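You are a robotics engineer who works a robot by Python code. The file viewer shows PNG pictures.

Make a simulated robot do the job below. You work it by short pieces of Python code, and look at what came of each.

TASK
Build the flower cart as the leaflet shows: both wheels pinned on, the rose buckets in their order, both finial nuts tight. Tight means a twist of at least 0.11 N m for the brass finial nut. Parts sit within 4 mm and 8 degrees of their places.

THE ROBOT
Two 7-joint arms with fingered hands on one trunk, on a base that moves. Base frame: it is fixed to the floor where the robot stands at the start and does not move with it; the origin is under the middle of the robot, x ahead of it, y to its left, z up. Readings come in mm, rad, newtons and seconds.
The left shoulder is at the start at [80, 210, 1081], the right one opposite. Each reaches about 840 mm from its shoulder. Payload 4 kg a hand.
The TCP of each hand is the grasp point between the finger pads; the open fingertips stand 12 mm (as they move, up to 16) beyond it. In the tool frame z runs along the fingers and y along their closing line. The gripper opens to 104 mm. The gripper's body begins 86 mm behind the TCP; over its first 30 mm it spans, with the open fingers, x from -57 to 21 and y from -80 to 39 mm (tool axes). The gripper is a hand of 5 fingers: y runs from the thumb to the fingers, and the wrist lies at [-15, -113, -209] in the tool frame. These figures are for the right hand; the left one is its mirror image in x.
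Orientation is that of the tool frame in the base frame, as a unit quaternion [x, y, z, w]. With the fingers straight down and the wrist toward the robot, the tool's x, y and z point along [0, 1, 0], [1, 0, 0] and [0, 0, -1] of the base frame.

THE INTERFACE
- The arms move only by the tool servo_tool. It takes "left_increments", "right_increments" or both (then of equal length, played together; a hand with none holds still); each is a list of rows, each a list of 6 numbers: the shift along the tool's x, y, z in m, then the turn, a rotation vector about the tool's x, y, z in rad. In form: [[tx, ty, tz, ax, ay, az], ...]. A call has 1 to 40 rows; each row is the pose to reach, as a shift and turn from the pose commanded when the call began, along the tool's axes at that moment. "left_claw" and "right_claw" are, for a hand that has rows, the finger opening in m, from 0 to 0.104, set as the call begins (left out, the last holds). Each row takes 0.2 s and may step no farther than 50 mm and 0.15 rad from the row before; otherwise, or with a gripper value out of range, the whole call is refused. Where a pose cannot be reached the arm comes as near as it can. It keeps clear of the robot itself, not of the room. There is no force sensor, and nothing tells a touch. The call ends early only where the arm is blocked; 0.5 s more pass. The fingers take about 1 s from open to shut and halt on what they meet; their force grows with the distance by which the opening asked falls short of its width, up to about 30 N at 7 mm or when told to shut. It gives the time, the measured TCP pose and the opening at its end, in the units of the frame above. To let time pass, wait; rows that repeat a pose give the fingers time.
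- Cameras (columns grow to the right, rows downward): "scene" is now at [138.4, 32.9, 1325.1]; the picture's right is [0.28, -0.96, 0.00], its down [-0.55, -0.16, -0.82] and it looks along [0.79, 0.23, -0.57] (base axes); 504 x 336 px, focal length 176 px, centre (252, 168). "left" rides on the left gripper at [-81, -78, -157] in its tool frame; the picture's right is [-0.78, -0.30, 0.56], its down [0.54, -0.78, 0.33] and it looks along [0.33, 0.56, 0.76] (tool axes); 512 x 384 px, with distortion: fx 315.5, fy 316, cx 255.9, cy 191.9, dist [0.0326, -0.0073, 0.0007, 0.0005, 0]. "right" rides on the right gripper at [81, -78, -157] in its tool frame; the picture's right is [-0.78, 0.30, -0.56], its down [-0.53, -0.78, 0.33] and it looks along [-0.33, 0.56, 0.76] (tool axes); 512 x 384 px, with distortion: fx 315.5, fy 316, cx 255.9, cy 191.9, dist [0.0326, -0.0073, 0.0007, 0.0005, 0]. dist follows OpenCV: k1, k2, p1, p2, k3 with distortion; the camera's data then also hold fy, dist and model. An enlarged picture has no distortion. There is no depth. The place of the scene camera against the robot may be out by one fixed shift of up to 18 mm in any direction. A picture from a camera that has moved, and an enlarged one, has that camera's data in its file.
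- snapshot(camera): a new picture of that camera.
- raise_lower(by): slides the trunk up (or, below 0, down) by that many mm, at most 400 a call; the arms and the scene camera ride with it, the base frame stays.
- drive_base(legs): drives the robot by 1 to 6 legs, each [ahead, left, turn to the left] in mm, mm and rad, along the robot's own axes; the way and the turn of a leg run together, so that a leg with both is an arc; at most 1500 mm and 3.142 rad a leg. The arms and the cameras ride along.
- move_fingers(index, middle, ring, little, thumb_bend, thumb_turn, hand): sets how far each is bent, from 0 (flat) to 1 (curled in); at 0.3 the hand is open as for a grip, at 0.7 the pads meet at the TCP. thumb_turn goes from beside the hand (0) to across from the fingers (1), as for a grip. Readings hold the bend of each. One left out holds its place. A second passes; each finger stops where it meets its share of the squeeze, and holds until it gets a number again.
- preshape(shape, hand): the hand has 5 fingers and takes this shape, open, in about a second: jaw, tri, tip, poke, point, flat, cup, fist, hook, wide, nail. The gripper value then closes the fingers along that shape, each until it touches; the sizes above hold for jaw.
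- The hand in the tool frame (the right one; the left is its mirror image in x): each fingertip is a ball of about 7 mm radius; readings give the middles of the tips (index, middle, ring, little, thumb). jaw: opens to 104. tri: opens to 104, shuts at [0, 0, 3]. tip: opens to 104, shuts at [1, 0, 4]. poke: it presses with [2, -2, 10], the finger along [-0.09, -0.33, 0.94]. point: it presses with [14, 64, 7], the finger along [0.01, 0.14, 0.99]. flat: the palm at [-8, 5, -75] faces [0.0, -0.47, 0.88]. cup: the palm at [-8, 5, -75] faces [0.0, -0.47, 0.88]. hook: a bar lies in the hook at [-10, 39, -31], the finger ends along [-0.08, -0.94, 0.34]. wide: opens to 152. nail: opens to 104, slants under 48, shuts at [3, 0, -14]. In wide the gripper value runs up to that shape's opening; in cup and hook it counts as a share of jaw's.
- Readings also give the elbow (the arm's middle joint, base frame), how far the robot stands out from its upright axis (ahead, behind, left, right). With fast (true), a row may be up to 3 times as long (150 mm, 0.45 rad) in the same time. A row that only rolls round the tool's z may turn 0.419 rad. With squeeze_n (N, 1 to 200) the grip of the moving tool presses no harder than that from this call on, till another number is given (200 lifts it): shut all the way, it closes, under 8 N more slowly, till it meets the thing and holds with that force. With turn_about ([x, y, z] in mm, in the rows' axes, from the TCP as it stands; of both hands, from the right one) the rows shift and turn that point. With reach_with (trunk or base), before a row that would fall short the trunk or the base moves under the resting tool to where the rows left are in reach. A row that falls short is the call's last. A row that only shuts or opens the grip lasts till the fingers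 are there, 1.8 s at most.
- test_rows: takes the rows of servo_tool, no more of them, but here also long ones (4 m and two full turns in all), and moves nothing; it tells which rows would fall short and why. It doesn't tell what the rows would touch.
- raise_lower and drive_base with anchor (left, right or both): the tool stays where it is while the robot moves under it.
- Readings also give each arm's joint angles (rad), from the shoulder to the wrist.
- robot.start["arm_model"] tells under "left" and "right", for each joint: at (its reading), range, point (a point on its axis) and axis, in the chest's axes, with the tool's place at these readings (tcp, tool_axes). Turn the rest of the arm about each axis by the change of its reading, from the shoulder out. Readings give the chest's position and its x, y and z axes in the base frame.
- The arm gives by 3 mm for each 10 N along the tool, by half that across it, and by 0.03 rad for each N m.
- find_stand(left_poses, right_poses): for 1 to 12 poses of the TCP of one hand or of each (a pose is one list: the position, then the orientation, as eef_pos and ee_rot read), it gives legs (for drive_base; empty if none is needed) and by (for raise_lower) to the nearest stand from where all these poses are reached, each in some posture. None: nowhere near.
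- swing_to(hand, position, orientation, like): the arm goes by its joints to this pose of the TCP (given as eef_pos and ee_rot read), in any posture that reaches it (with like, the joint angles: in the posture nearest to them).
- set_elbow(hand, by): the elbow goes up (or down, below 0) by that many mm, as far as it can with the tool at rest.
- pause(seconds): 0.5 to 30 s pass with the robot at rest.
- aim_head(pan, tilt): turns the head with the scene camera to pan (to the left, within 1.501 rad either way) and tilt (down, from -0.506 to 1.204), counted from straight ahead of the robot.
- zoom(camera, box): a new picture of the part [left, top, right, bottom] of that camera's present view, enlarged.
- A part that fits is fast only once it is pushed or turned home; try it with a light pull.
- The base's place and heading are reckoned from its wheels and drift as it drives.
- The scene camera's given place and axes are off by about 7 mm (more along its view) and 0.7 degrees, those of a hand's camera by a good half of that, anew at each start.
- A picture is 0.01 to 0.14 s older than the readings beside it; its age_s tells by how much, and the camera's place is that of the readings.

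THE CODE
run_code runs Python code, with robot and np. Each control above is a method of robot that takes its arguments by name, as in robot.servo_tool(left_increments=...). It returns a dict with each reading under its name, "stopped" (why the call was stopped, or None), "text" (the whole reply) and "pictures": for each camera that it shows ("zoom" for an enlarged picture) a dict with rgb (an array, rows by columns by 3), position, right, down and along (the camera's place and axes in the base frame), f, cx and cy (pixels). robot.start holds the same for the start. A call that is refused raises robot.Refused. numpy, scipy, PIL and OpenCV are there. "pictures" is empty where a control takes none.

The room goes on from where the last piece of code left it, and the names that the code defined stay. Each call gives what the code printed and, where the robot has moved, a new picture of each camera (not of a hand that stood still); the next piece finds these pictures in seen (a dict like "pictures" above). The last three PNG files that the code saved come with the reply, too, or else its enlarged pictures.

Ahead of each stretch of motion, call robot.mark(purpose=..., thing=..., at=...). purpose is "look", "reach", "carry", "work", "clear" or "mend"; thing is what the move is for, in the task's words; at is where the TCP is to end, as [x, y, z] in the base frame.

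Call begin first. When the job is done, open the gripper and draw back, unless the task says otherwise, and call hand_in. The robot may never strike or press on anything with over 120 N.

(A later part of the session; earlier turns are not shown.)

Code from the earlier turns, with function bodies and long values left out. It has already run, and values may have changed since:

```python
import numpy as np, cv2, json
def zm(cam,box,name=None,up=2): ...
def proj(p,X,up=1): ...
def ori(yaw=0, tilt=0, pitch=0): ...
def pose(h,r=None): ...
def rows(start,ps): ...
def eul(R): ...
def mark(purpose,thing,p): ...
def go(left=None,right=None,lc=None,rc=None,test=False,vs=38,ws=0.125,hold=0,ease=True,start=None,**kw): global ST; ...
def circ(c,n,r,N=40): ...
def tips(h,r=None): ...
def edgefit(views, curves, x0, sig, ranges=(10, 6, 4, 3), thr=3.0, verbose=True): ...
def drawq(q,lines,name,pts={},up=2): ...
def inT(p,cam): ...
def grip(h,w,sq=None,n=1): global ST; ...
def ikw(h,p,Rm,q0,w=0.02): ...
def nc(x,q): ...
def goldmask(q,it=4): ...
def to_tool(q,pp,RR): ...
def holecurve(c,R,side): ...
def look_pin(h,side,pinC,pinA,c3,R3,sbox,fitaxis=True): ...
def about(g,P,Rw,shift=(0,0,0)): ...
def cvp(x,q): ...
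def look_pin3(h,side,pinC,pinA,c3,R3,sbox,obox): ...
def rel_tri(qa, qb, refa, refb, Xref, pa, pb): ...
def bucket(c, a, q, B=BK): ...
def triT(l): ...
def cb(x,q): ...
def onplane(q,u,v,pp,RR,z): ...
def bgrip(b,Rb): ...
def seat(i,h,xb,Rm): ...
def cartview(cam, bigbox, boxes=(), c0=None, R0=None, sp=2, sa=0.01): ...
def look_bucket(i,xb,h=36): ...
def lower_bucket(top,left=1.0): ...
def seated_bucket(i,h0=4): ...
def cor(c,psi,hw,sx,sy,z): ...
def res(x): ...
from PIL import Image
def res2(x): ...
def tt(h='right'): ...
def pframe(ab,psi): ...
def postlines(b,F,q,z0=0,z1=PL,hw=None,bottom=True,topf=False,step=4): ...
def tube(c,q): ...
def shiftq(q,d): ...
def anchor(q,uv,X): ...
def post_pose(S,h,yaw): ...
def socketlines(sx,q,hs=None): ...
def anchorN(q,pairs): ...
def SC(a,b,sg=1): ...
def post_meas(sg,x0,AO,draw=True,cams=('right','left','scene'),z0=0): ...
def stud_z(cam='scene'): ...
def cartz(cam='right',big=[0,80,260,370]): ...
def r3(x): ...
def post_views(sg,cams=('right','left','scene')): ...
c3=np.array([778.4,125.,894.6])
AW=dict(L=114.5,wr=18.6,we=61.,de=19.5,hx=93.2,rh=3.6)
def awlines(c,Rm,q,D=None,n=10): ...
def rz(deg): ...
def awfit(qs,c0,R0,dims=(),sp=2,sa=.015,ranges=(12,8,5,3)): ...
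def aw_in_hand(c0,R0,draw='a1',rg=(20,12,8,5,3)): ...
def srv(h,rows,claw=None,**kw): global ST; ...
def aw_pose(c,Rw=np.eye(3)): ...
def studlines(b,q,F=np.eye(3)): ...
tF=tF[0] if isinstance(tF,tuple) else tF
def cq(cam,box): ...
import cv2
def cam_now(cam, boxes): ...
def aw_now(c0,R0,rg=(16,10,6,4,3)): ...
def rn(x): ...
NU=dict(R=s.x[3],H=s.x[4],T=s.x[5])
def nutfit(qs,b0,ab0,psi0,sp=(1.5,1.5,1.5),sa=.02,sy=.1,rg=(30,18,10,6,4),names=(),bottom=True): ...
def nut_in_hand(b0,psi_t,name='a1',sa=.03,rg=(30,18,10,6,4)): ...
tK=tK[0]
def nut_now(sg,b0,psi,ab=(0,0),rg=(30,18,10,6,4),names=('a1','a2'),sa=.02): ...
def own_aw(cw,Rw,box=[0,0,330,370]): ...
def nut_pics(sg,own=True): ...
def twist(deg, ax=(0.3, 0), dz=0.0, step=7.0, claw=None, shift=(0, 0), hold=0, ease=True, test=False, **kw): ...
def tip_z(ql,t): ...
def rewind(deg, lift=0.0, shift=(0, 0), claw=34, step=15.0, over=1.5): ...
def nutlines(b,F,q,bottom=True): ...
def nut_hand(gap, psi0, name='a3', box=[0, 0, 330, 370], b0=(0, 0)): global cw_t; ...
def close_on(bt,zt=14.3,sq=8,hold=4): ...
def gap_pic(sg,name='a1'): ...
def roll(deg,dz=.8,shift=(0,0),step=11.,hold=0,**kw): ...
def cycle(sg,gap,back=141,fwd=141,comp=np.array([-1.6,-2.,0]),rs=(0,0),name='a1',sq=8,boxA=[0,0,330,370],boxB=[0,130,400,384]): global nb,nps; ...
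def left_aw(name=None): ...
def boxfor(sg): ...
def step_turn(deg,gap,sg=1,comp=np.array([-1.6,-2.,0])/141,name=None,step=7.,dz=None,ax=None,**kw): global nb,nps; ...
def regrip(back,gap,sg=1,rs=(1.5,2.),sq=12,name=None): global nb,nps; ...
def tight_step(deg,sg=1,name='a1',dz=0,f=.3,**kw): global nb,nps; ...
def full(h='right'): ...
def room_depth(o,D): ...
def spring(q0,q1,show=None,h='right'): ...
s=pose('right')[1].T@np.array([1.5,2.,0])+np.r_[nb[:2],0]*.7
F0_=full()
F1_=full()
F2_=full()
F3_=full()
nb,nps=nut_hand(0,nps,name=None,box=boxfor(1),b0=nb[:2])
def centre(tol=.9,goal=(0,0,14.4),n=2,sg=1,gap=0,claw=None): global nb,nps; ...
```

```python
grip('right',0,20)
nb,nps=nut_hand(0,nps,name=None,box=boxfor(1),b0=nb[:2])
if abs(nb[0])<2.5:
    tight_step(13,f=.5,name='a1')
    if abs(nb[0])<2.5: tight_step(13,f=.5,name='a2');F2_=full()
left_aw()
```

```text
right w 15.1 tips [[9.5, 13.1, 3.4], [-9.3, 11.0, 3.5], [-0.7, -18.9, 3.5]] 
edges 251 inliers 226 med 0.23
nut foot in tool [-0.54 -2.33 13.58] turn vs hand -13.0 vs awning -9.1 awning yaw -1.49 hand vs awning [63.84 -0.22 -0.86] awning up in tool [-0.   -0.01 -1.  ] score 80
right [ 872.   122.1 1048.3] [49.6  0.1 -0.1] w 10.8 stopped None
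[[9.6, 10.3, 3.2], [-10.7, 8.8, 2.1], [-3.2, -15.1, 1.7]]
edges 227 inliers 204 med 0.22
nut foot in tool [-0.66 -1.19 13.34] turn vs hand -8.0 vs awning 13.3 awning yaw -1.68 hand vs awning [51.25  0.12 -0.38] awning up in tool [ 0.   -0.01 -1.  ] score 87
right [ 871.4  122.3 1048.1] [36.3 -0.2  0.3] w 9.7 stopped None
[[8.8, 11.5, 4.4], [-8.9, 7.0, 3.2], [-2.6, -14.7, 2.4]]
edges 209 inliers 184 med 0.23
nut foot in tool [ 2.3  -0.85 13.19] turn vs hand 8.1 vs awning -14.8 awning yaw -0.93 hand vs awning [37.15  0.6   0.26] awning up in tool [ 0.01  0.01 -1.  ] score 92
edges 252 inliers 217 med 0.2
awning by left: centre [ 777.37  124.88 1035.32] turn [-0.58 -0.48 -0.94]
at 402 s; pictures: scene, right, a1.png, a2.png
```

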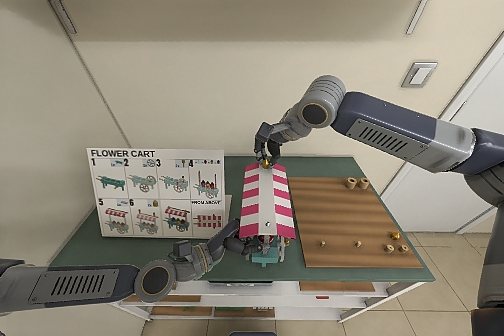

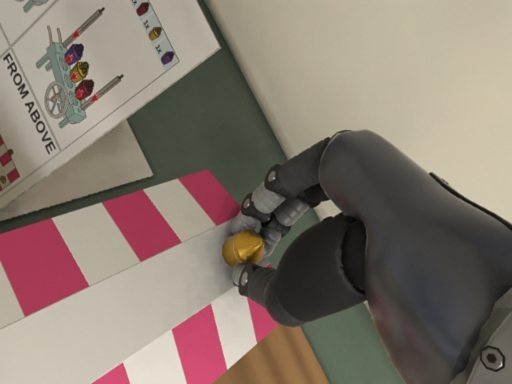

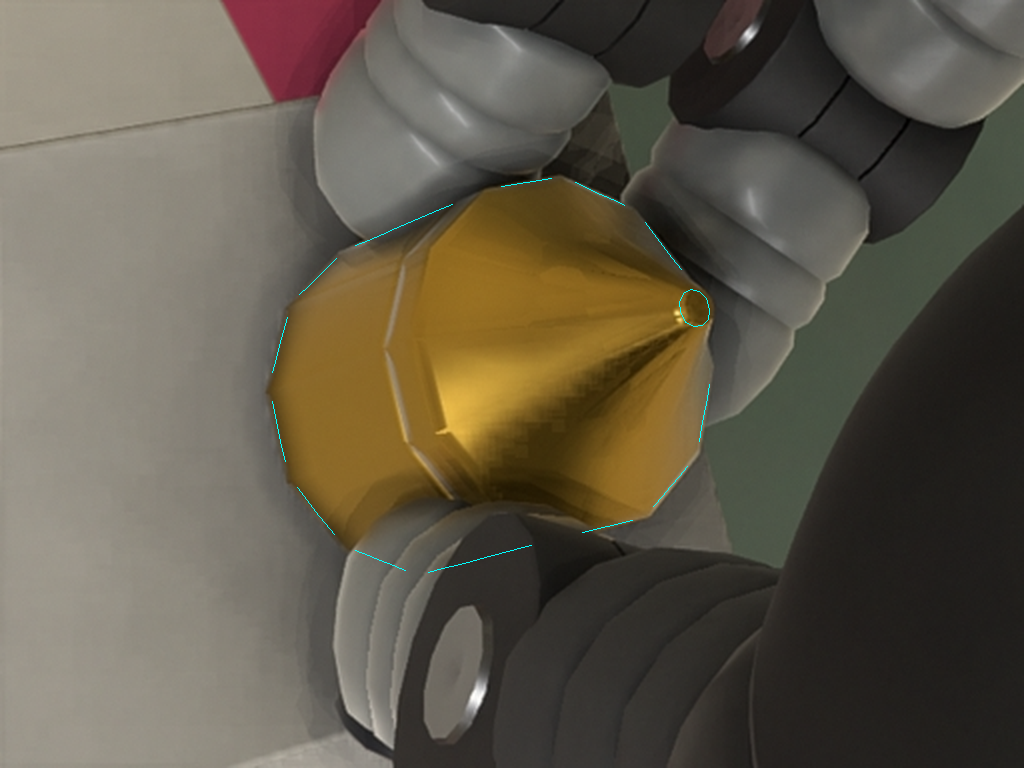

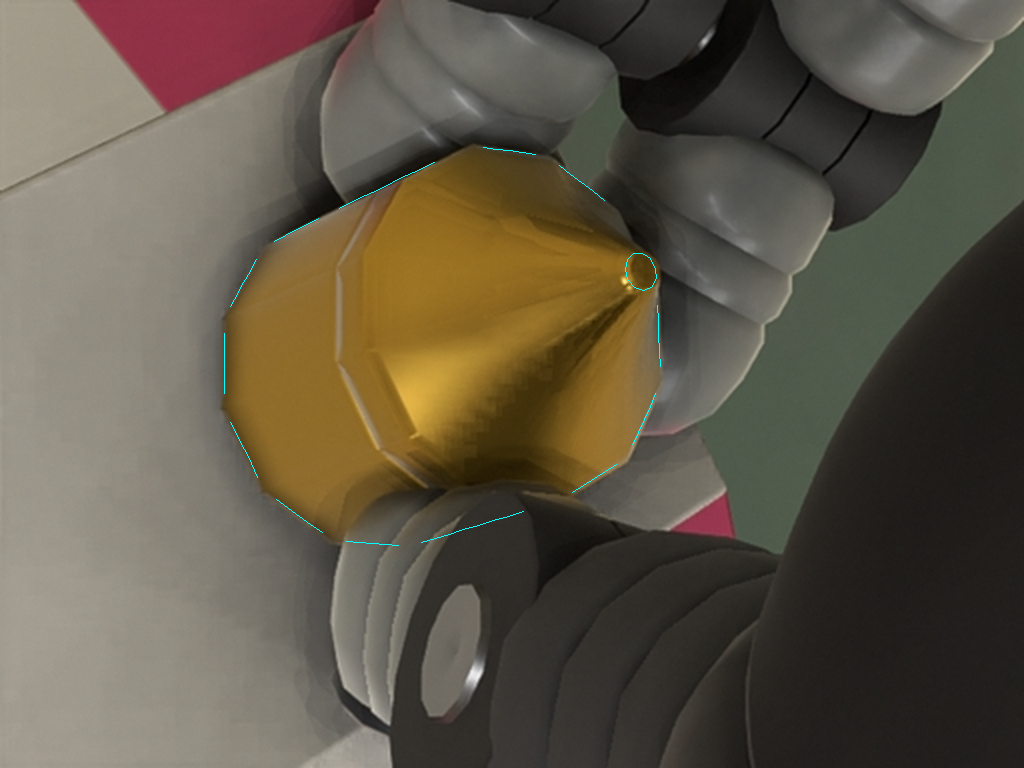

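```python
srv('right',[[0,0,0,0,0,0]]*2,claw=32);F3_=full();spring(F2_,F3_)
nb,nps=nut_hand(0,nps,name=None,box=boxfor(1),b0=nb[:2]);print(tt())
back=(np.degrees(nps)-15)%30+60;print(back)
rewind(back,lift=15,shift=nb[:2]*.7,claw=36,over=0)
ST=robot.preshape(shape='tip',hand='right')
nb,nps=nut_hand(0,nps-np.radians(back),name=None,box=boxfor(1))
srv('right',[[0,0,0,0,0,0]]*2+[[nb[0]*.5,nb[1]*.5,(nb[2]-14.4)*.5,0,0,0],[nb[0]*.9,nb[1]*.9,nb[2]-14.4,0,0,0]],claw=32)
nb,nps=nut_hand(0,nps,name='a1',box=boxfor(1));print(tt())
```

```text
right [ 871.6  122.9 1048.5] [36.1 -0.1  0.1] w 32.4 stopped None
hand moved: turn deg [0.081, 0.104, 0.005] +- [0.003, 0.003, 0.004] shift [0.3, -0.12, 0.31] n 14347 rms 1.44 => twist N m 0.003
edges 203 inliers 179 med 0.22
nut foot in tool [ 1.35 -0.62 14.51] turn vs hand 10.0 vs awning -13.2 awning yaw -0.64 hand vs awning [36.72  0.23  0.27] awning up in tool [ 0.    0.01 -1.  ] score 97
[[9.0, 23.0, 4.6], [-8.9, 23.8, 3.9], [-0.5, -23.8, 2.6]]
85.00559053693976
right [ 870.1  124.9 1065.1] [121.5   0.1   0.3] w 35.6 stopped None
edges 391 inliers 354 med 0.2
nut foot in tool [ 1.87 -0.78 28.48] turn vs hand 11.5 vs awning 14.0 awning yaw -1.06 hand vs awning [122.49   0.14   0.09] awning up in tool [ 0.  0. -1.] score 105
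right [ 870.5  121.6 1050.5] [121.4   0.1   0.1] w 30.2 stopped None
edges 369 inliers 333 med 0.19
nut foot in tool [-1.28  1.69 15.66] turn vs hand 12.3 vs awning 14.5 awning yaw -0.86 hand vs awning [122.2    0.08  -0.08] awning up in tool [ 0. -0. -1.] score 107
[[0.0, 23.1, 4.2], [-8.8, -3.8, -47.3], [-0.2, -23.6, 2.8]]
at 412 s; pictures: scene, right, a1.png
```

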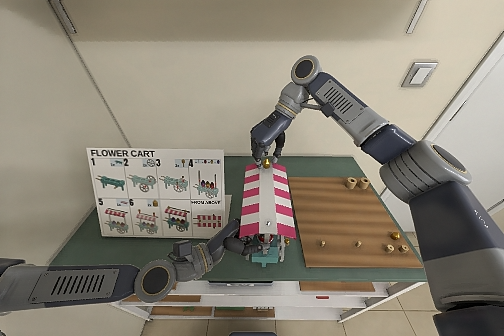

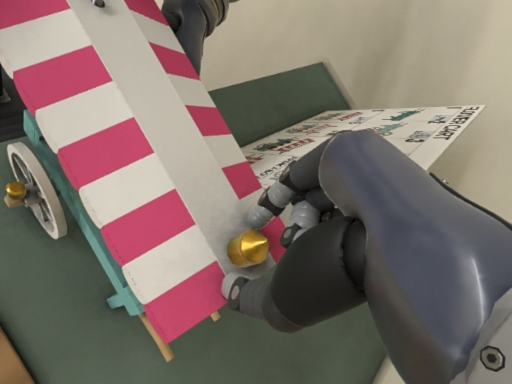

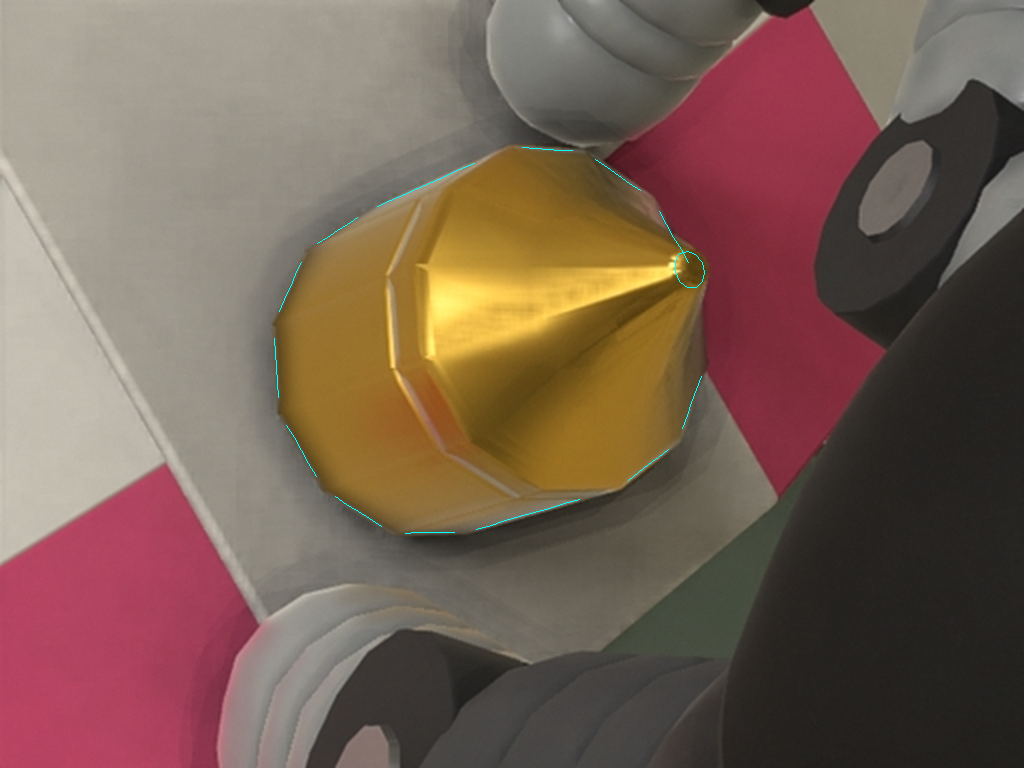

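```python
srv('right',[[-.7,.8,.9,0,0,0]]*5,claw=0,squeeze_n=12);print(tt())
nb,nps=nut_hand(0,nps,name=None,box=boxfor(1),b0=(0,0))
def tsteps(n,deg=12,sg=1,lim=3.5):
    for i in range(n):
        T=np.array(tt())
        if abs(nb[0])>lim or abs(T[0,0]-T[2,0])>19:break
        tight_step(deg,sg=sg,f=.6,name='a1')
tsteps(2)
```

```text
right [ 869.9  123.4 1050.9] [121.4   0.2   0.2] w 14.9 stopped None
[[1.1, 13.9, 2.8], [-8.9, -3.5, -52.1], [0.9, -15.0, 3.0]]
edges 352 inliers 312 med 0.22
nut foot in tool [ 0.01 -0.19 13.98] turn vs hand 13.5 vs awning -14.7 awning yaw -0.45 hand vs awning [121.78   0.1    0.13] awning up in tool [ 0.  0. -1.] score 77
right [ 869.6  121.6 1048.2] [109.6   0.2   0.1] w 14.3 stopped None
[[0.7, 13.8, 4.2], [-9.5, -2.4, -58.5], [-2.0, -14.1, 3.5]]
edges 345 inliers 311 med 0.22
nut foot in tool [-2.12  1.64 12.12] turn vs hand -6.5 vs awning 14.2 awning yaw -1.11 hand vs awning [110.64  -0.07   0.14] awning up in tool [-0.  0. -1.] score 80
right [ 869.5  121.5 1048.4] [97.5  0.2  0.1] w 13.6 stopped None
[[2.2, 12.7, 3.9], [-9.4, -2.1, -59.8], [-4.1, -14.7, 3.4]]
edges 326 inliers 274 med 0.23
nut foot in tool [-1.87  0.96 12.71] turn vs hand 6.2 vs awning -14.9 awning yaw -1.41 hand vs awning [98.83 -0.   -0.13] awning up in tool [-0. -0. -1.] score 88
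at 416 s; pictures: scene, right, a1.png
```

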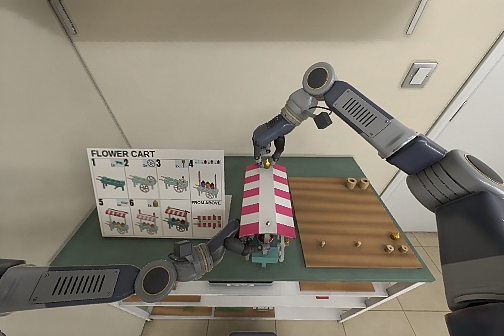

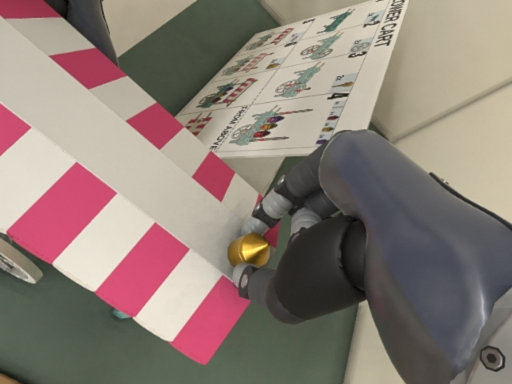

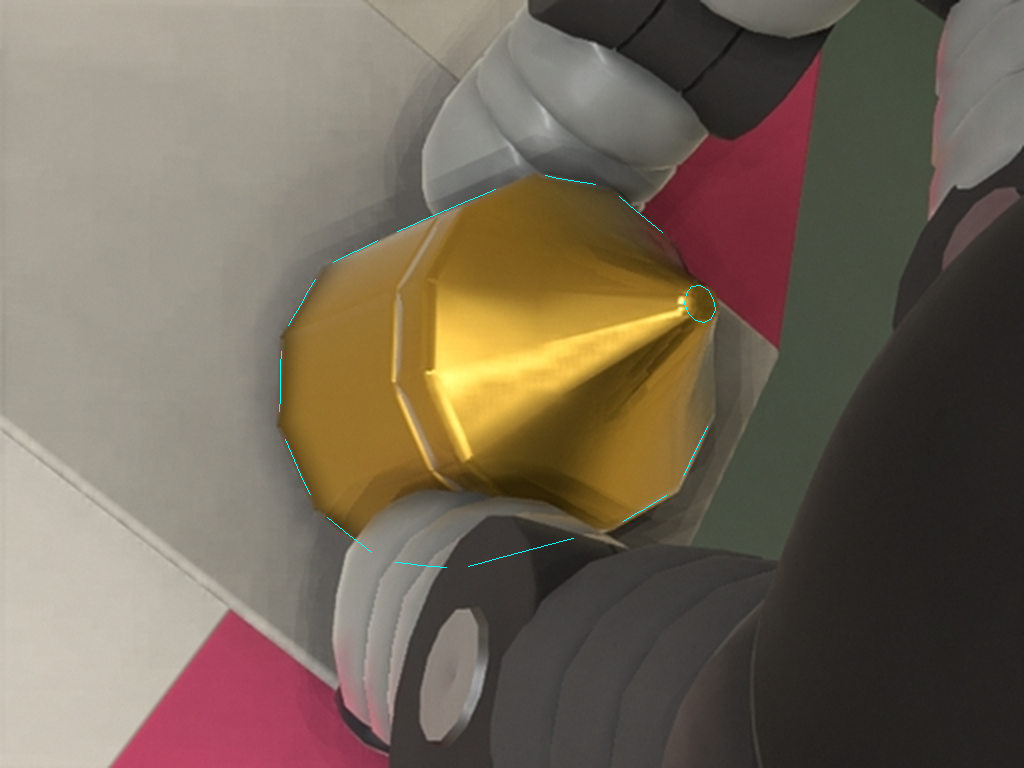

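```python
tsteps(2);print(tt('left'));left_aw()
```

```text
right [ 868.1  122.4 1048.9] [85.7  0.2  0. ] w 14.5 stopped None
[[1.5, 12.4, 3.8], [-9.4, -2.1, -59.8], [-4.9, -16.0, 3.5]]
edges 287 inliers 258 med 0.25
nut foot in tool [-2.87 -0.25 12.56] turn vs hand -13.2 vs awning 14.4 awning yaw -1.87 hand vs awning [87.58  0.06 -0.17] awning up in tool [ 0. -0. -1.] score 85
right [ 868.1  122.6 1048.5] [73.5  0.  -0.1] w 14.1 stopped None
[[1.5, 12.4, 3.8], [-9.4, -2.1, -59.8], [-6.3, -16.8, 1.5]]
edges 282 inliers 255 med 0.17
nut foot in tool [-4.42 -0.94 13.93] turn vs hand -3.9 vs awning 11.9 awning yaw -2.26 hand vs awning [75.73 -0.1   0.07] awning up in tool [-0.  0. -1.] score 94
[[-3.1, 8.9, 4.2], [8.4, -2.2, -59.4], [-2.2, -12.8, 2.2]]
edges 260 inliers 225 med 0.25
awning by left: centre [ 780.28  123.38 1035.98] turn [-0.16  0.12 -2.24]
at 418 s; pictures: scene, right, a1.png
```

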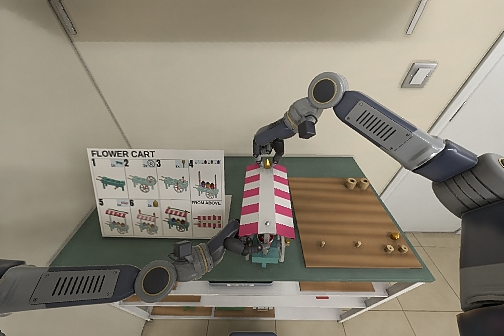

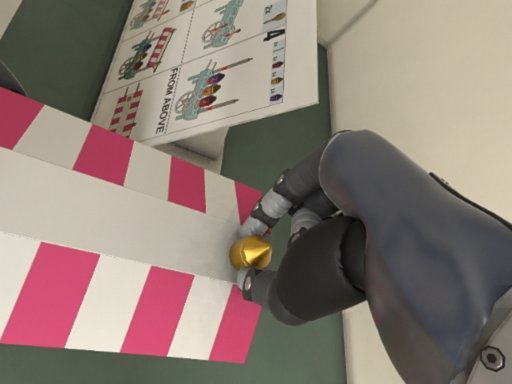

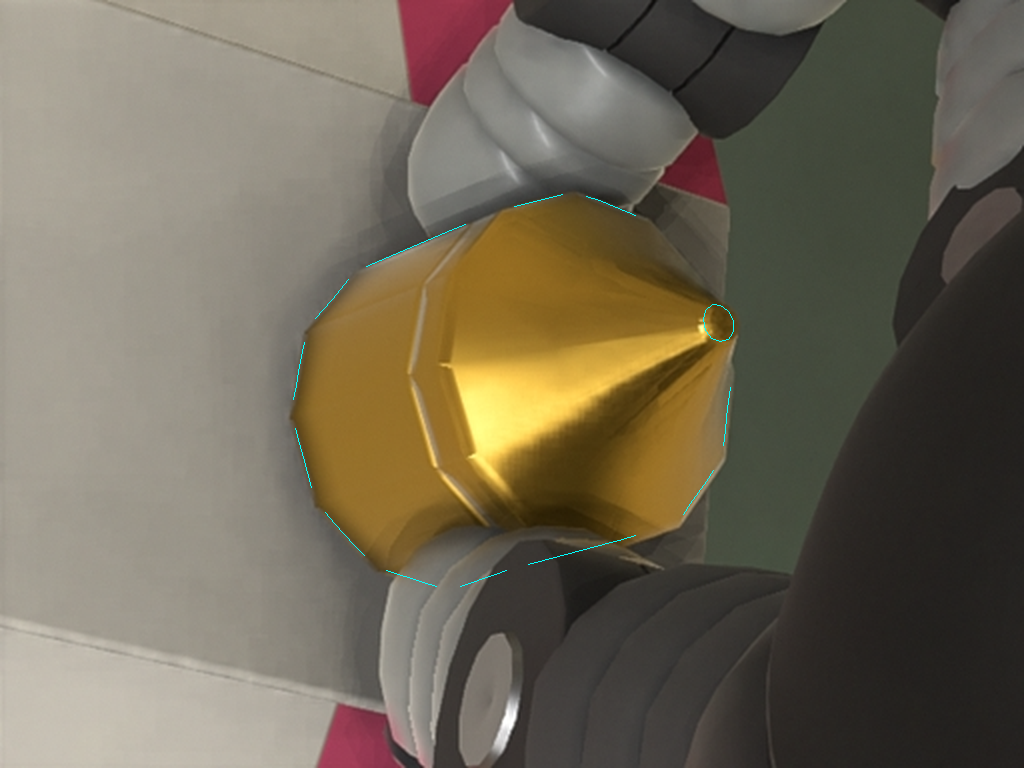

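```python
import inspect
for c in ['scene','left','right']:
    s=robot.snapshot(camera=c)
    im=Image.fromarray(s['pictures'][c]['rgb']);im=im.resize((im.width*2,im.height*2),Image.LANCZOS);im.save('now_'+c+'.png')
print(NU,AW,tF,tK,c3,nb,np.degrees(nps))
for k in ['cw','Rw','c_','Rm_','nutR','nutL']:
    print(k,globals().get(k))
```

```text
{'R': np.float64(10.493644963133423), 'H': np.float64(17.055370886473874), 'T': np.float64(29.85036115207362)} {'L': 114.59508738768112, 'wr': 19.031178961799917, 'we': 61.03253579809356, 'de': 19.144637623617655, 'hx': 93.4, 'rh': 3.8179250413123196} [-94.4    1.45 150.22] [ 91.99   1.3  150.23] [778.4 125.  894.6] [-4.42 -0.94 13.93] -3.8549732210789287
cw [ -1.73   2.06 140.94]
Rw [[-1. -0.  0.]
 [ 0. -1.  0.]
 [ 0.  0.  1.]]
c_ [ 779.3   124.58 1036.46]
Rm_ [[-1.   -0.01 -0.01]
 [ 0.01 -1.   -0.  ]
 [-0.01 -0.    1.  ]]
nutR None
nutL None
at 418 s; pictures: now_scene.png, now_left.png, now_right.png
```

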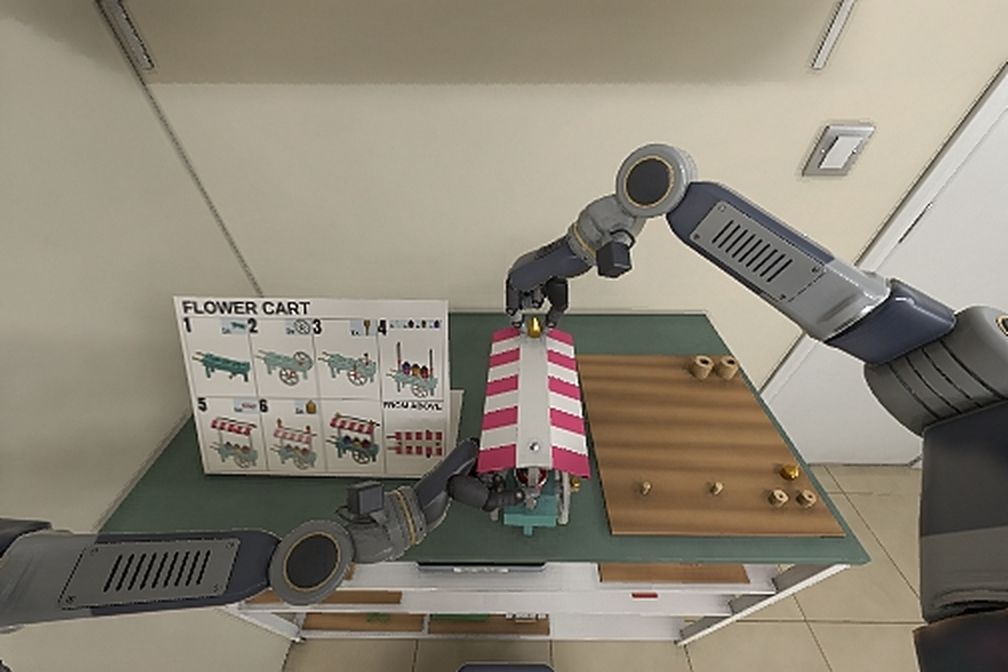

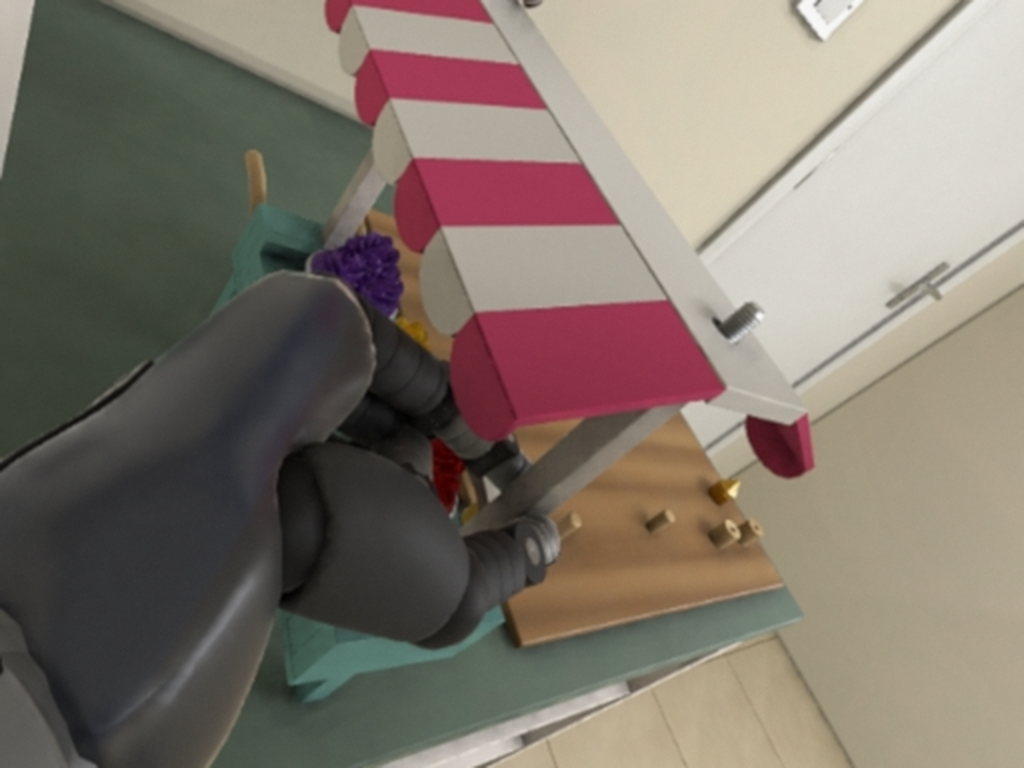

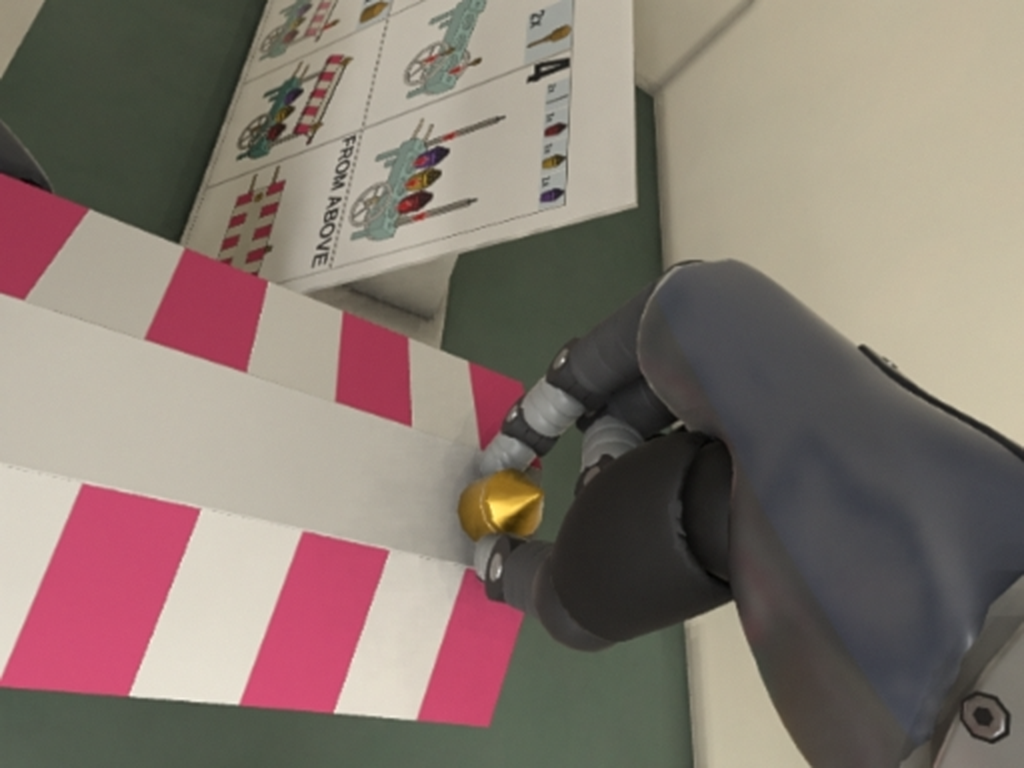

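```python
pp,RR=pose('right');PN=pp+RR@nb;print('nut foot',PN,eul(RR))
def tgrip(PN,yaw,tilt,h=11.5,c=np.array([1.,-.6,2.8])):
    R_=ori(yaw,tilt);return PN+[0,0,h]-R_@c,R_
q0=np.array(ST['right_joint angles'])
for yw in (45,30,15,0,-15,-30):
    g=tgrip(PN,yw,48);print(yw,g[0].round(1),end=' ');q0=ikw('right',*g,q0)
W=[tgrip(PN,50,24,14),tgrip(PN,25,48),tgrip(PN,0,48),tgrip(PN,-25,48)]
t=go(right=W,test=True)
PF=np.array([684,126,1035.])
for yw in (70,55,40,25,10,0):
    g=tgrip(PF,yw,48);print(yw,g[0].round(1),end=' ');q0=ikw('right',*g,q0)
```

```text
nut foot [ 872.05  120.44 1034.57] [73.5   0.01 -0.11]
45 [ 874.4  118.9 1047.2] right q [ 0.56  1.38 -1.18  1.11  2.09 -1.32 -0.01] e 0.0 0.0 elb [ 664. -228. 1093.] wr [ 911.  -78. 1176.]
30 [ 873.9  118.4 1047.2] right q [ 0.71  1.36 -1.24  1.39  1.95 -1.07  0.3 ] e 0.0 0.0 elb [ 634. -262. 1087.] wr [ 858.  -82. 1176.]
15 [ 873.3  117.9 1047.2] right q [ 0.83  1.38 -1.32  1.62  1.69 -0.87  0.72] e 0.0 0.0 elb [ 612. -285. 1095.] wr [ 807.  -71. 1176.]
0 [ 872.7  117.7 1047.2] right q [ 0.85  1.35 -1.33  1.82  1.24 -0.86  1.27] e 0.0 0.0 elb [ 604. -290. 1088.] wr [ 759.  -48. 1176.]
-15 [ 871.9  117.6 1047.2] right q [ 0.79  1.3  -1.31  1.96  0.83 -1.07  1.73] e 0.0 0.0 elb [ 615. -275. 1073.] wr [ 719.  -13. 1176.]
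-30 [ 871.2  117.8 1047.2] right q [ 0.66  1.3  -1.32  2.03  0.57 -1.37  2.08] e 0.0 0.0 elb [ 642. -247. 1073.] wr [ 690.   31. 1176.]
18 rows: every row is in reach
right fingertips at the last pose, as now bent (base frame): [[768.0, 455.0, 1047.0], [752.0, 401.0, 1081.0], [748.0, 385.0, 1074.0], [747.0, 374.0, 1067.0], [740.0, 448.0, 1041.0]]
70 [ 686.8  125.6 1047.6] right q [ 0.48  0.96 -0.75  1.64  1.83 -1.79  0.18] e 0.0 0.0 elb [ 630. -178.  975.] wr [ 803.  -38. 1177.]
55 [ 686.6  124.9 1047.6] right q [ 0.59  0.87 -0.74  1.83  1.7  -1.7   0.38] e 0.0 0.0 elb [ 600. -191.  954.] wr [ 757.  -63. 1177.]
40 [ 686.2  124.3 1047.6] right q [ 0.68  0.78 -0.74  2.03  1.53 -1.63  0.59] e 0.0 0.0 elb [ 572. -194.  934.] wr [ 706.  -75. 1177.]
25 [ 685.7  123.8 1047.6] right q [ 0.74  0.7  -0.75  2.22  1.33 -1.61  0.82] e 0.0 0.0 elb [ 550. -190.  919.] wr [ 653.  -74. 1177.]
10 [ 685.1  123.4 1047.6] right q [ 0.74  0.64 -0.79  2.4   1.06 -1.63  1.08] e 0.0 0.0 elb [ 539. -181.  909.] wr [ 602.  -59. 1177.]
0 [ 684.6  123.3 1047.6] right q [ 0.69  0.63 -0.84  2.5   0.83 -1.69  1.28] e 0.0 0.0 elb [ 544. -174.  908.] wr [ 571.  -42. 1177.]
at 418 s; pictures: scene
```

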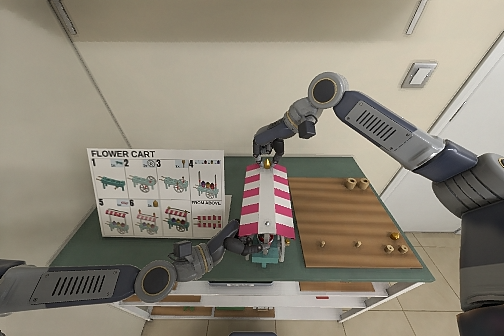

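```python
PN0=PN+[-.8,.6,0]
g=tgrip(PN0,40,48,12)
mark('work','back brass finial nut',g[0])
pp,RR=pose('right')
go(right=[(pp+[.5,-.2,.5],RR,1.),tgrip(PN0,58,22,14),g],rc=36)
print(tt());zm('right',[205,215,295,290],'a1')
```

```text
12 rows
right [ 874.5  118.7 1048.7] [39.6 48.1  0. ] w 37.0 q [ 0.63  1.36 -1.18  1.23  2.04 -1.24  0.1 ] elb [ 651. -240. 1091.]
  err [ 1.  -0.6  1. ] [ 0.06  0.04 -0.37]
[[-0.2, 25.7, 3.6], [-9.5, -4.8, -46.7], [0.2, -25.6, 2.1]]
at 421 s; pictures: scene, right, a1.png
```

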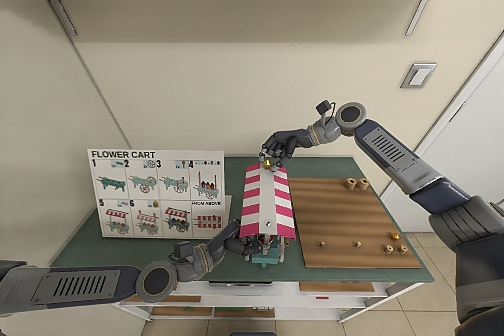

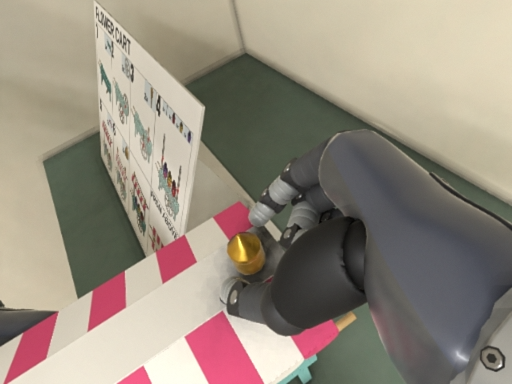

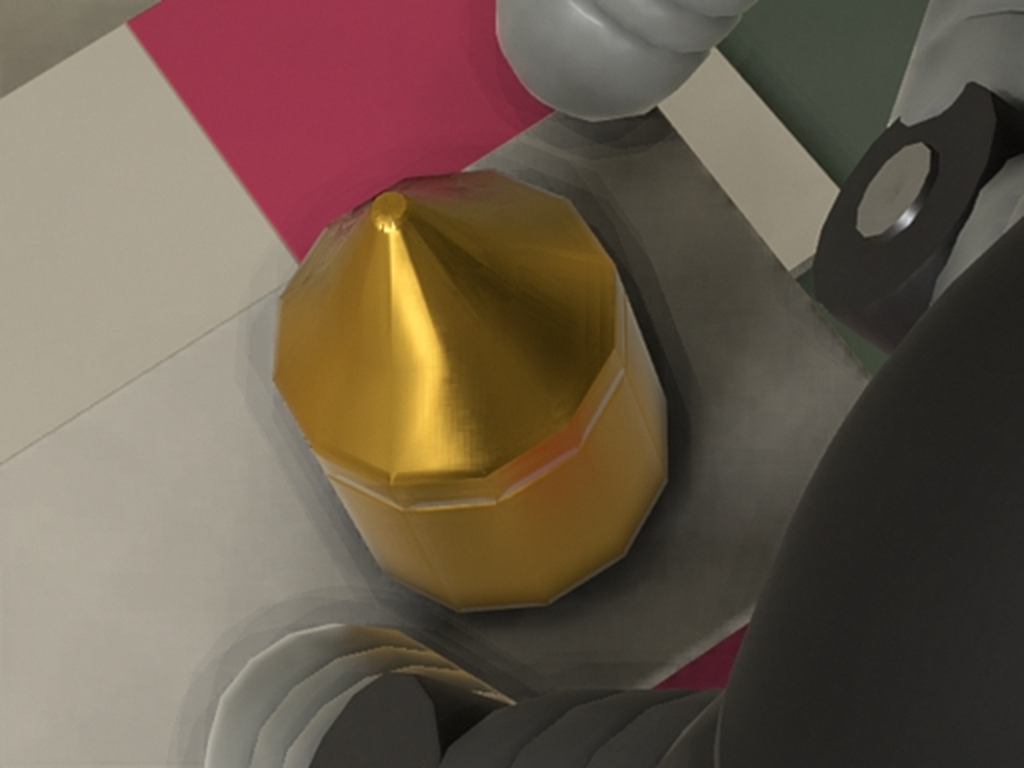

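```python
cA=np.array([777.5,124.,1035.]);RA=rz(178)
def see(psi0,b0,name='a1',box=[0,130,400,384],gap=0,nameA=None,upd=True):
    # awning pose and the nut on it, both from the right camera; psi0: absolute turn of the nut (deg)
    global cA,RA
    pp,RR=pose('right');q=inT(zm('right',box),'right')
    c,Rm,_=awfit([q],cA,RA,sp=3,sa=.01,ranges=(24,14,8,5,3))
    if nameA:drawq(q,awlines(c,Rm,q),nameA)
    if upd:cA,RA=c,Rm
    qa=inT(zm('right',[205,210,295,285]),'right');up=Rm[:,2]
    b=b0+up*(gap-(b0-c)@up);best=None
    for dps in(0,10,-10):
        x=np.r_[0,0,np.radians(psi0+dps),0]
        F0=pframe(up[:2],x[2]);loc=[(l-b)@F0 for l in nutlines(b,F0,qa)]+[(circ(b+up*NU['T'],up,1.05,12)-b)@F0]
        f=lambda x,q:[b+np.r_[x[:2],-(up[:2]@x[:2])]+up*x[3]+l@pframe(up[:2],x[2]).T for l in loc]
        x=edgefit([qa],f,x,[2,2,.1,.15],(30,18,10,6,4,3),verbose=False)
        G=cv2.GaussianBlur(qa['rgb'].astype(np.float32),(0,0),.8);gm=np.sqrt((cv2.Sobel(G,-1,1,0)**2+cv2.Sobel(G,-1,0,1)**2).sum(2))
        uv=proj(qa,np.vstack(f(x,qa)));sc=np.minimum(cv2.remap(gm,uv[None,:,0].astype(np.float32),uv[None,:,1].astype(np.float32),cv2.INTER_LINEAR),120).mean()
        if best is None or sc>best[0]:best=(sc,x,f(x,qa))
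    sc,x,L=best;bb=b+np.r_[x[:2],0]+up*x[3]
    if name:drawq(qa,L,name)
    ay=np.degrees(np.arctan2(-Rm[1,0],-Rm[0,0]));ps=np.degrees(x[2]);ps=psi0+(ps-psi0+15)%30-15
    T=tips('right')[[0,4]]-bb;Y=rz(eul(RR)[0]).T
    print('nut',bb,'turn',round(ps,1),'vs awning',round(ps-ay,1),'awning',c,'yaw',round(ay,2),'up',up[:2]*1e3,'score',round(sc),'dz',round(x[3],2))
    print('  tips from nut (ahead,left,up)',(T@Y.T).round(1).tolist(),'hand',eul(RR).round(1))
    return bb,ps
PN,PS=see(13.,PN0,nameA='a2')
```

```text
edges 234 inliers 209 med 0.21
nut [ 871.62  118.41 1036.35] turn 11.3 vs awning 13.1 awning [ 778.57  123.15 1035.28] yaw -1.75 up [ 4.77 -4.87] score 114 dz 1.52
  tips from nut (ahead,left,up) [[28.1, 1.0, 9.8], [-23.2, 0.1, 11.1]] hand [39.6 48.1  0. ]
at 421 s; pictures: a2.png, a1.png
```

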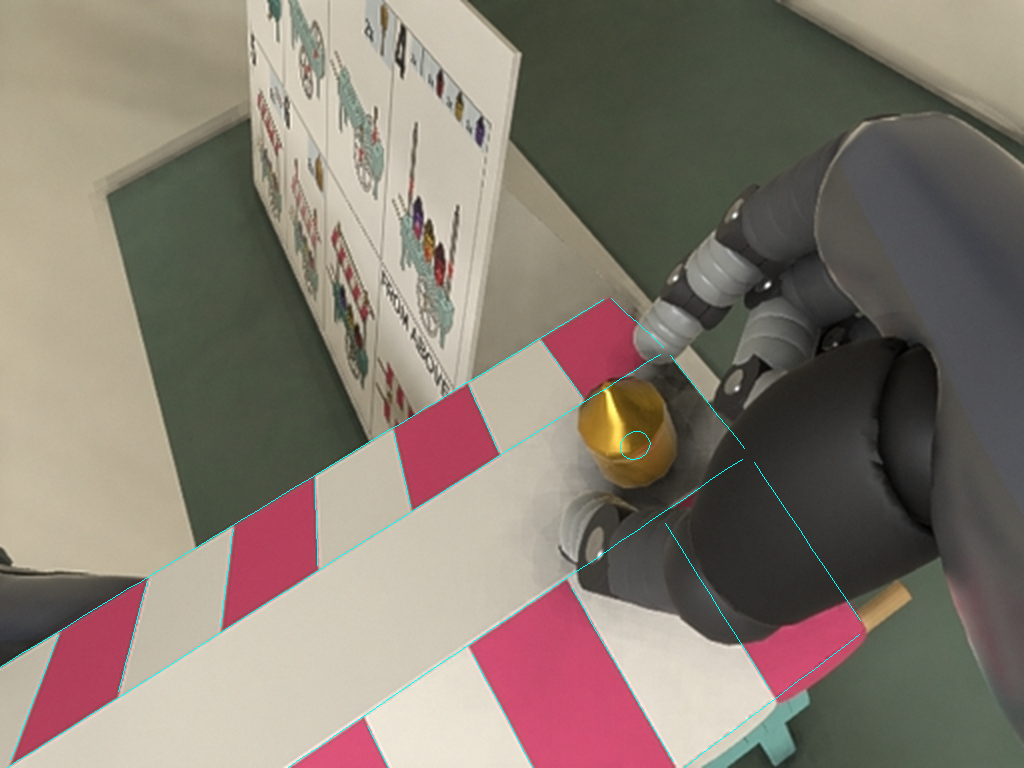

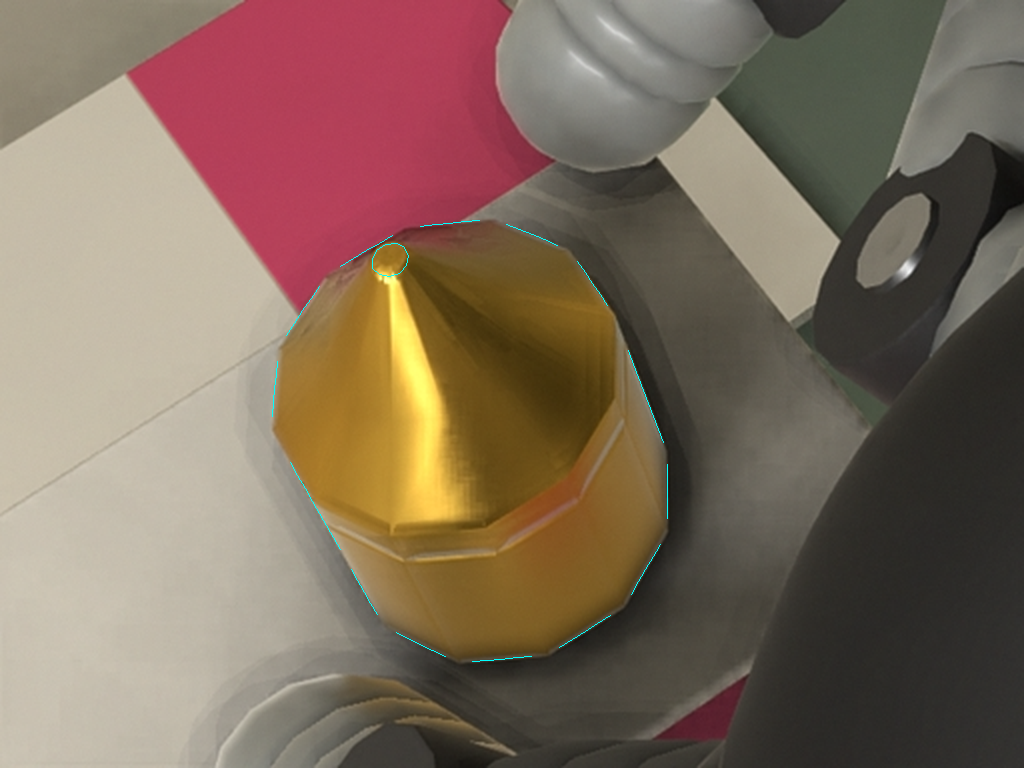

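```python
def hshift(d,claw=None,hold=4,**kw):
    # d: (ahead,left,up) along the hand's heading
    pp,RR=pose('right');v=RR.T@rz(eul(RR)[0])@np.array(d,float);return srv('right',[[*v,0,0,0]]*(1+hold),claw,**kw)
def ttw(deg,P,shift=(0,0,0),step=5.,hold=0,**kw):
    # turn the hand clockwise about the upright axis through P
    g=pose('right');n=int(np.ceil(abs(deg)/step));W=[about(g,P,rz(-deg*k/n),np.array(shift)*k/n) for k in range(1,n+1)]
    global ST
    ST=robot.servo_tool(right_increments=rows(g,W+[W[-1]]*hold),**kw);print('w',ST['right_grip_width'],tt(),ST['stopped'])
hshift([-1.6,-1.6,0],claw=0,hold=5,squeeze_n=24);print(tt())
PN,PS=see(PS,PN)
```

```text
right [ 874.1  115.9 1049. ] [39.7 48.   0.1] w 13.7 stopped None
[[-0.6, 13.6, 4.1], [-7.5, -4.3, -54.0], [0.7, -14.6, 3.1]]
edges 233 inliers 207 med 0.2
nut [ 870.77  120.82 1036.33] turn 12.3 vs awning 13.6 awning [ 777.61  124.78 1035.03] yaw -1.25 up [3.36 4.7 ] score 96 dz 1.59
  tips from nut (ahead,left,up) [[13.1, -3.3, 9.5], [-15.1, -3.1, 11.1]] hand [39.7 48.   0.1]
at 423 s; pictures: scene, right, a1.png
```

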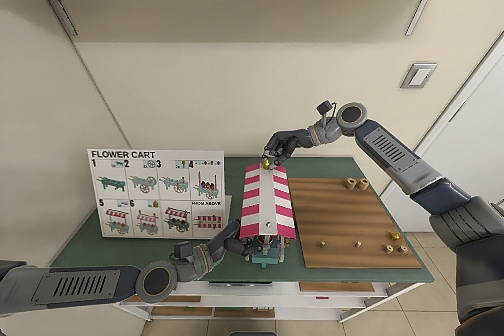

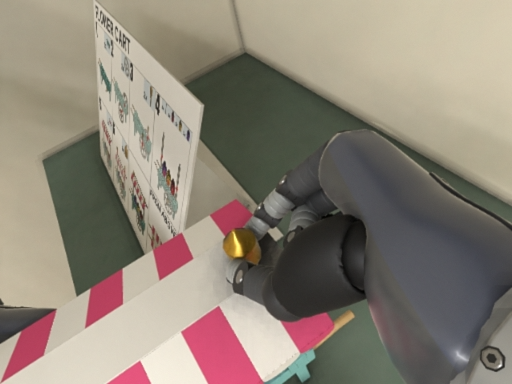

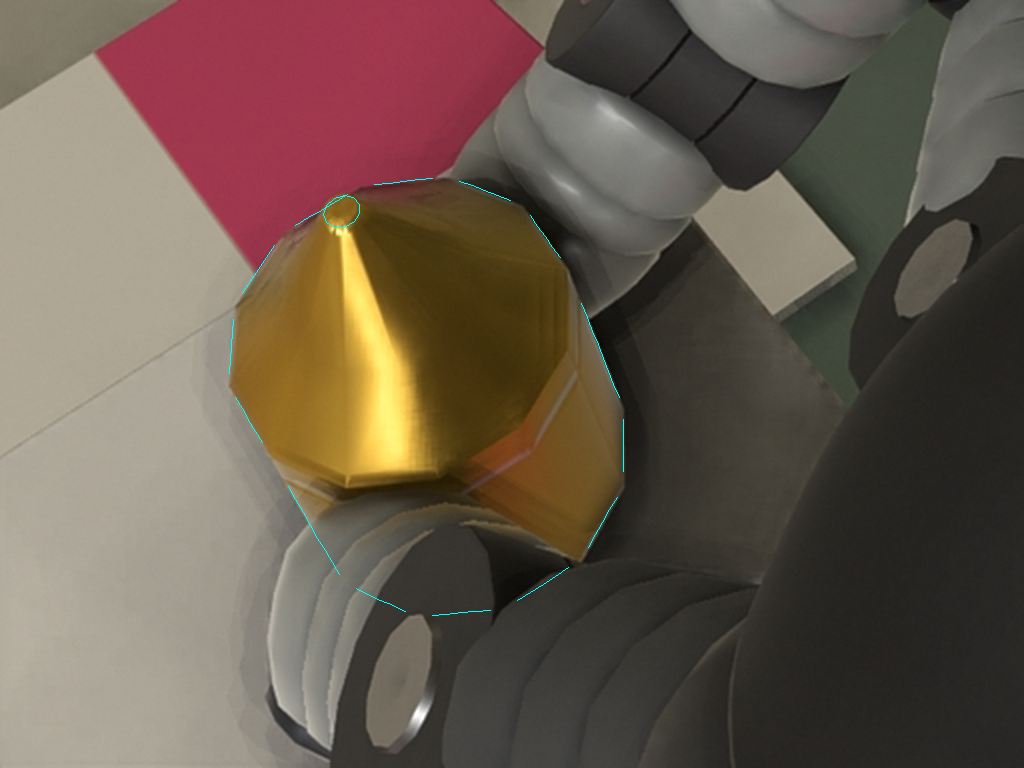

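```python
pp,RR=pose('right');v=RR.T@rz(eul(RR)[0])@np.array([.3,2.6,0.])
srv('right',[[0]*6,[0]*6,[*v,0,0,0],[*v,0,0,0]],claw=27);print(tt())
PN,PS=see(PS,PN)
```

```text
right [ 873.   118.3 1048.6] [39.8 48.   0.1] w 28.5 stopped None
[[1.1, 21.1, 3.7], [-8.9, -4.3, -47.0], [0.9, -22.4, 3.4]]
edges 233 inliers 209 med 0.23
nut [ 870.86  119.78 1036.89] turn 11.7 vs awning 13.0 awning [ 777.81  124.4  1035.12] yaw -1.35 up [5.26 2.68] score 113 dz 2.25
  tips from nut (ahead,left,up) [[21.7, 0.9, 10.1], [-21.8, 0.6, 10.1]] hand [39.8 48.   0.1]
at 425 s; pictures: scene, right, a1.png
```

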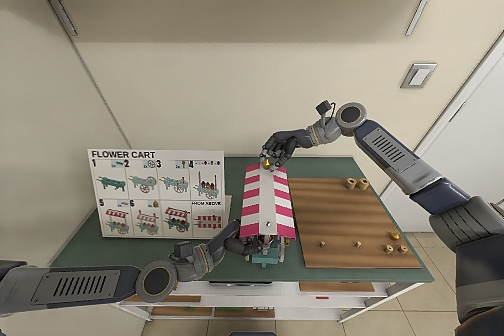

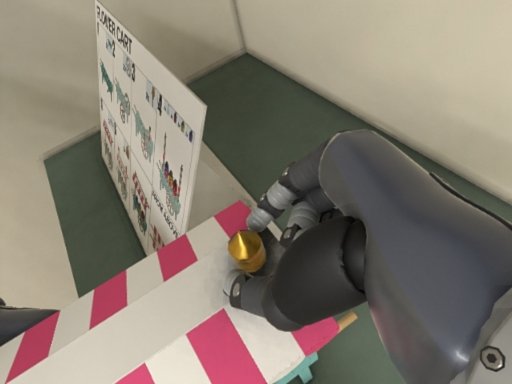

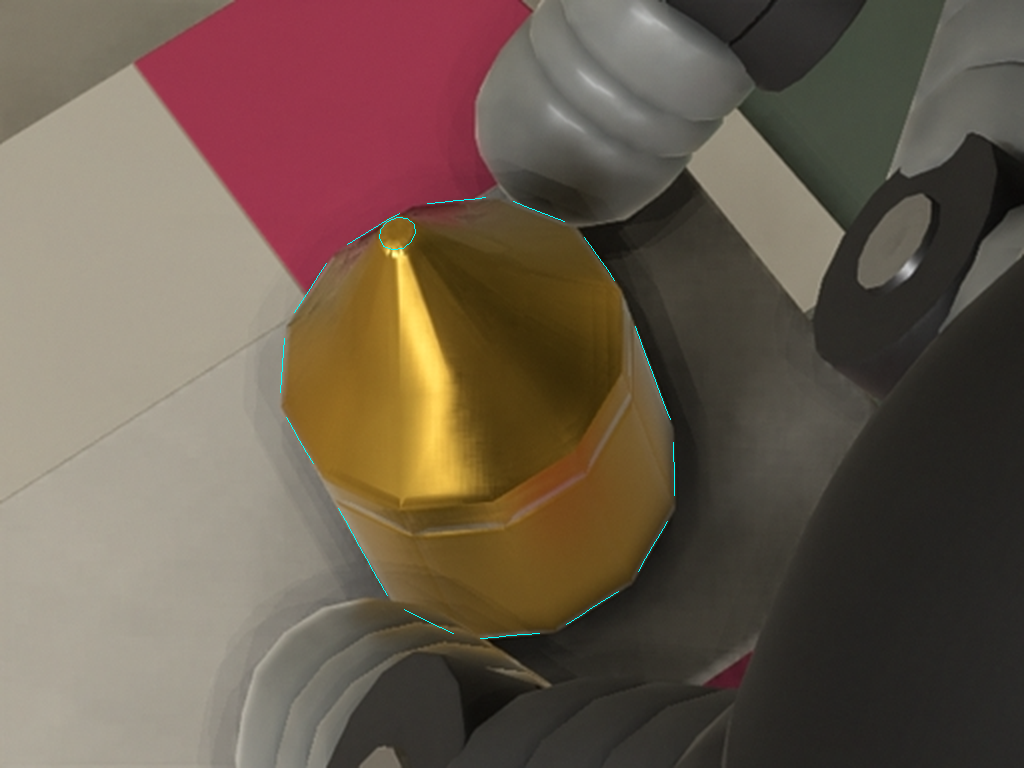

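```python
srv('right',[[0]*6]*4,claw=0,squeeze_n=24);print(tt())
PN,PS=see(PS,PN,name=None)
T=(tips('right')[[0,4]].mean(0)-PN)@rz(eul(pose('right')[1])[0]);print(T)
if abs(T[1])<2.2:
    ttw(12,tips('right')[[0,4]].mean(0),step=4)
    PN,PS=see(PS-4,PN)
```

```text
right [ 873.9  117.4 1048.1] [39.6 47.9 -0.1] w 16.4 stopped None
[[5.0, 15.0, 4.2], [-7.9, -4.2, -56.4], [2.8, -13.0, 2.2]]
edges 228 inliers 207 med 0.18
nut [ 869.24  124.03 1038.92] turn 14.6 vs awning 13.9 awning [ 776.12  125.04 1037.54] yaw 0.73 up [8.59 9.36] score 92 dz 2.15
  tips from nut (ahead,left,up) [[14.4, -1.6, 10.1], [-13.6, -4.6, 9.8]] hand [39.6 47.9 -0.1]
[ 0.38 -3.09  9.93]
at 427 s; pictures: scene, right, 961_zoom.png, 962_zoom.png
```

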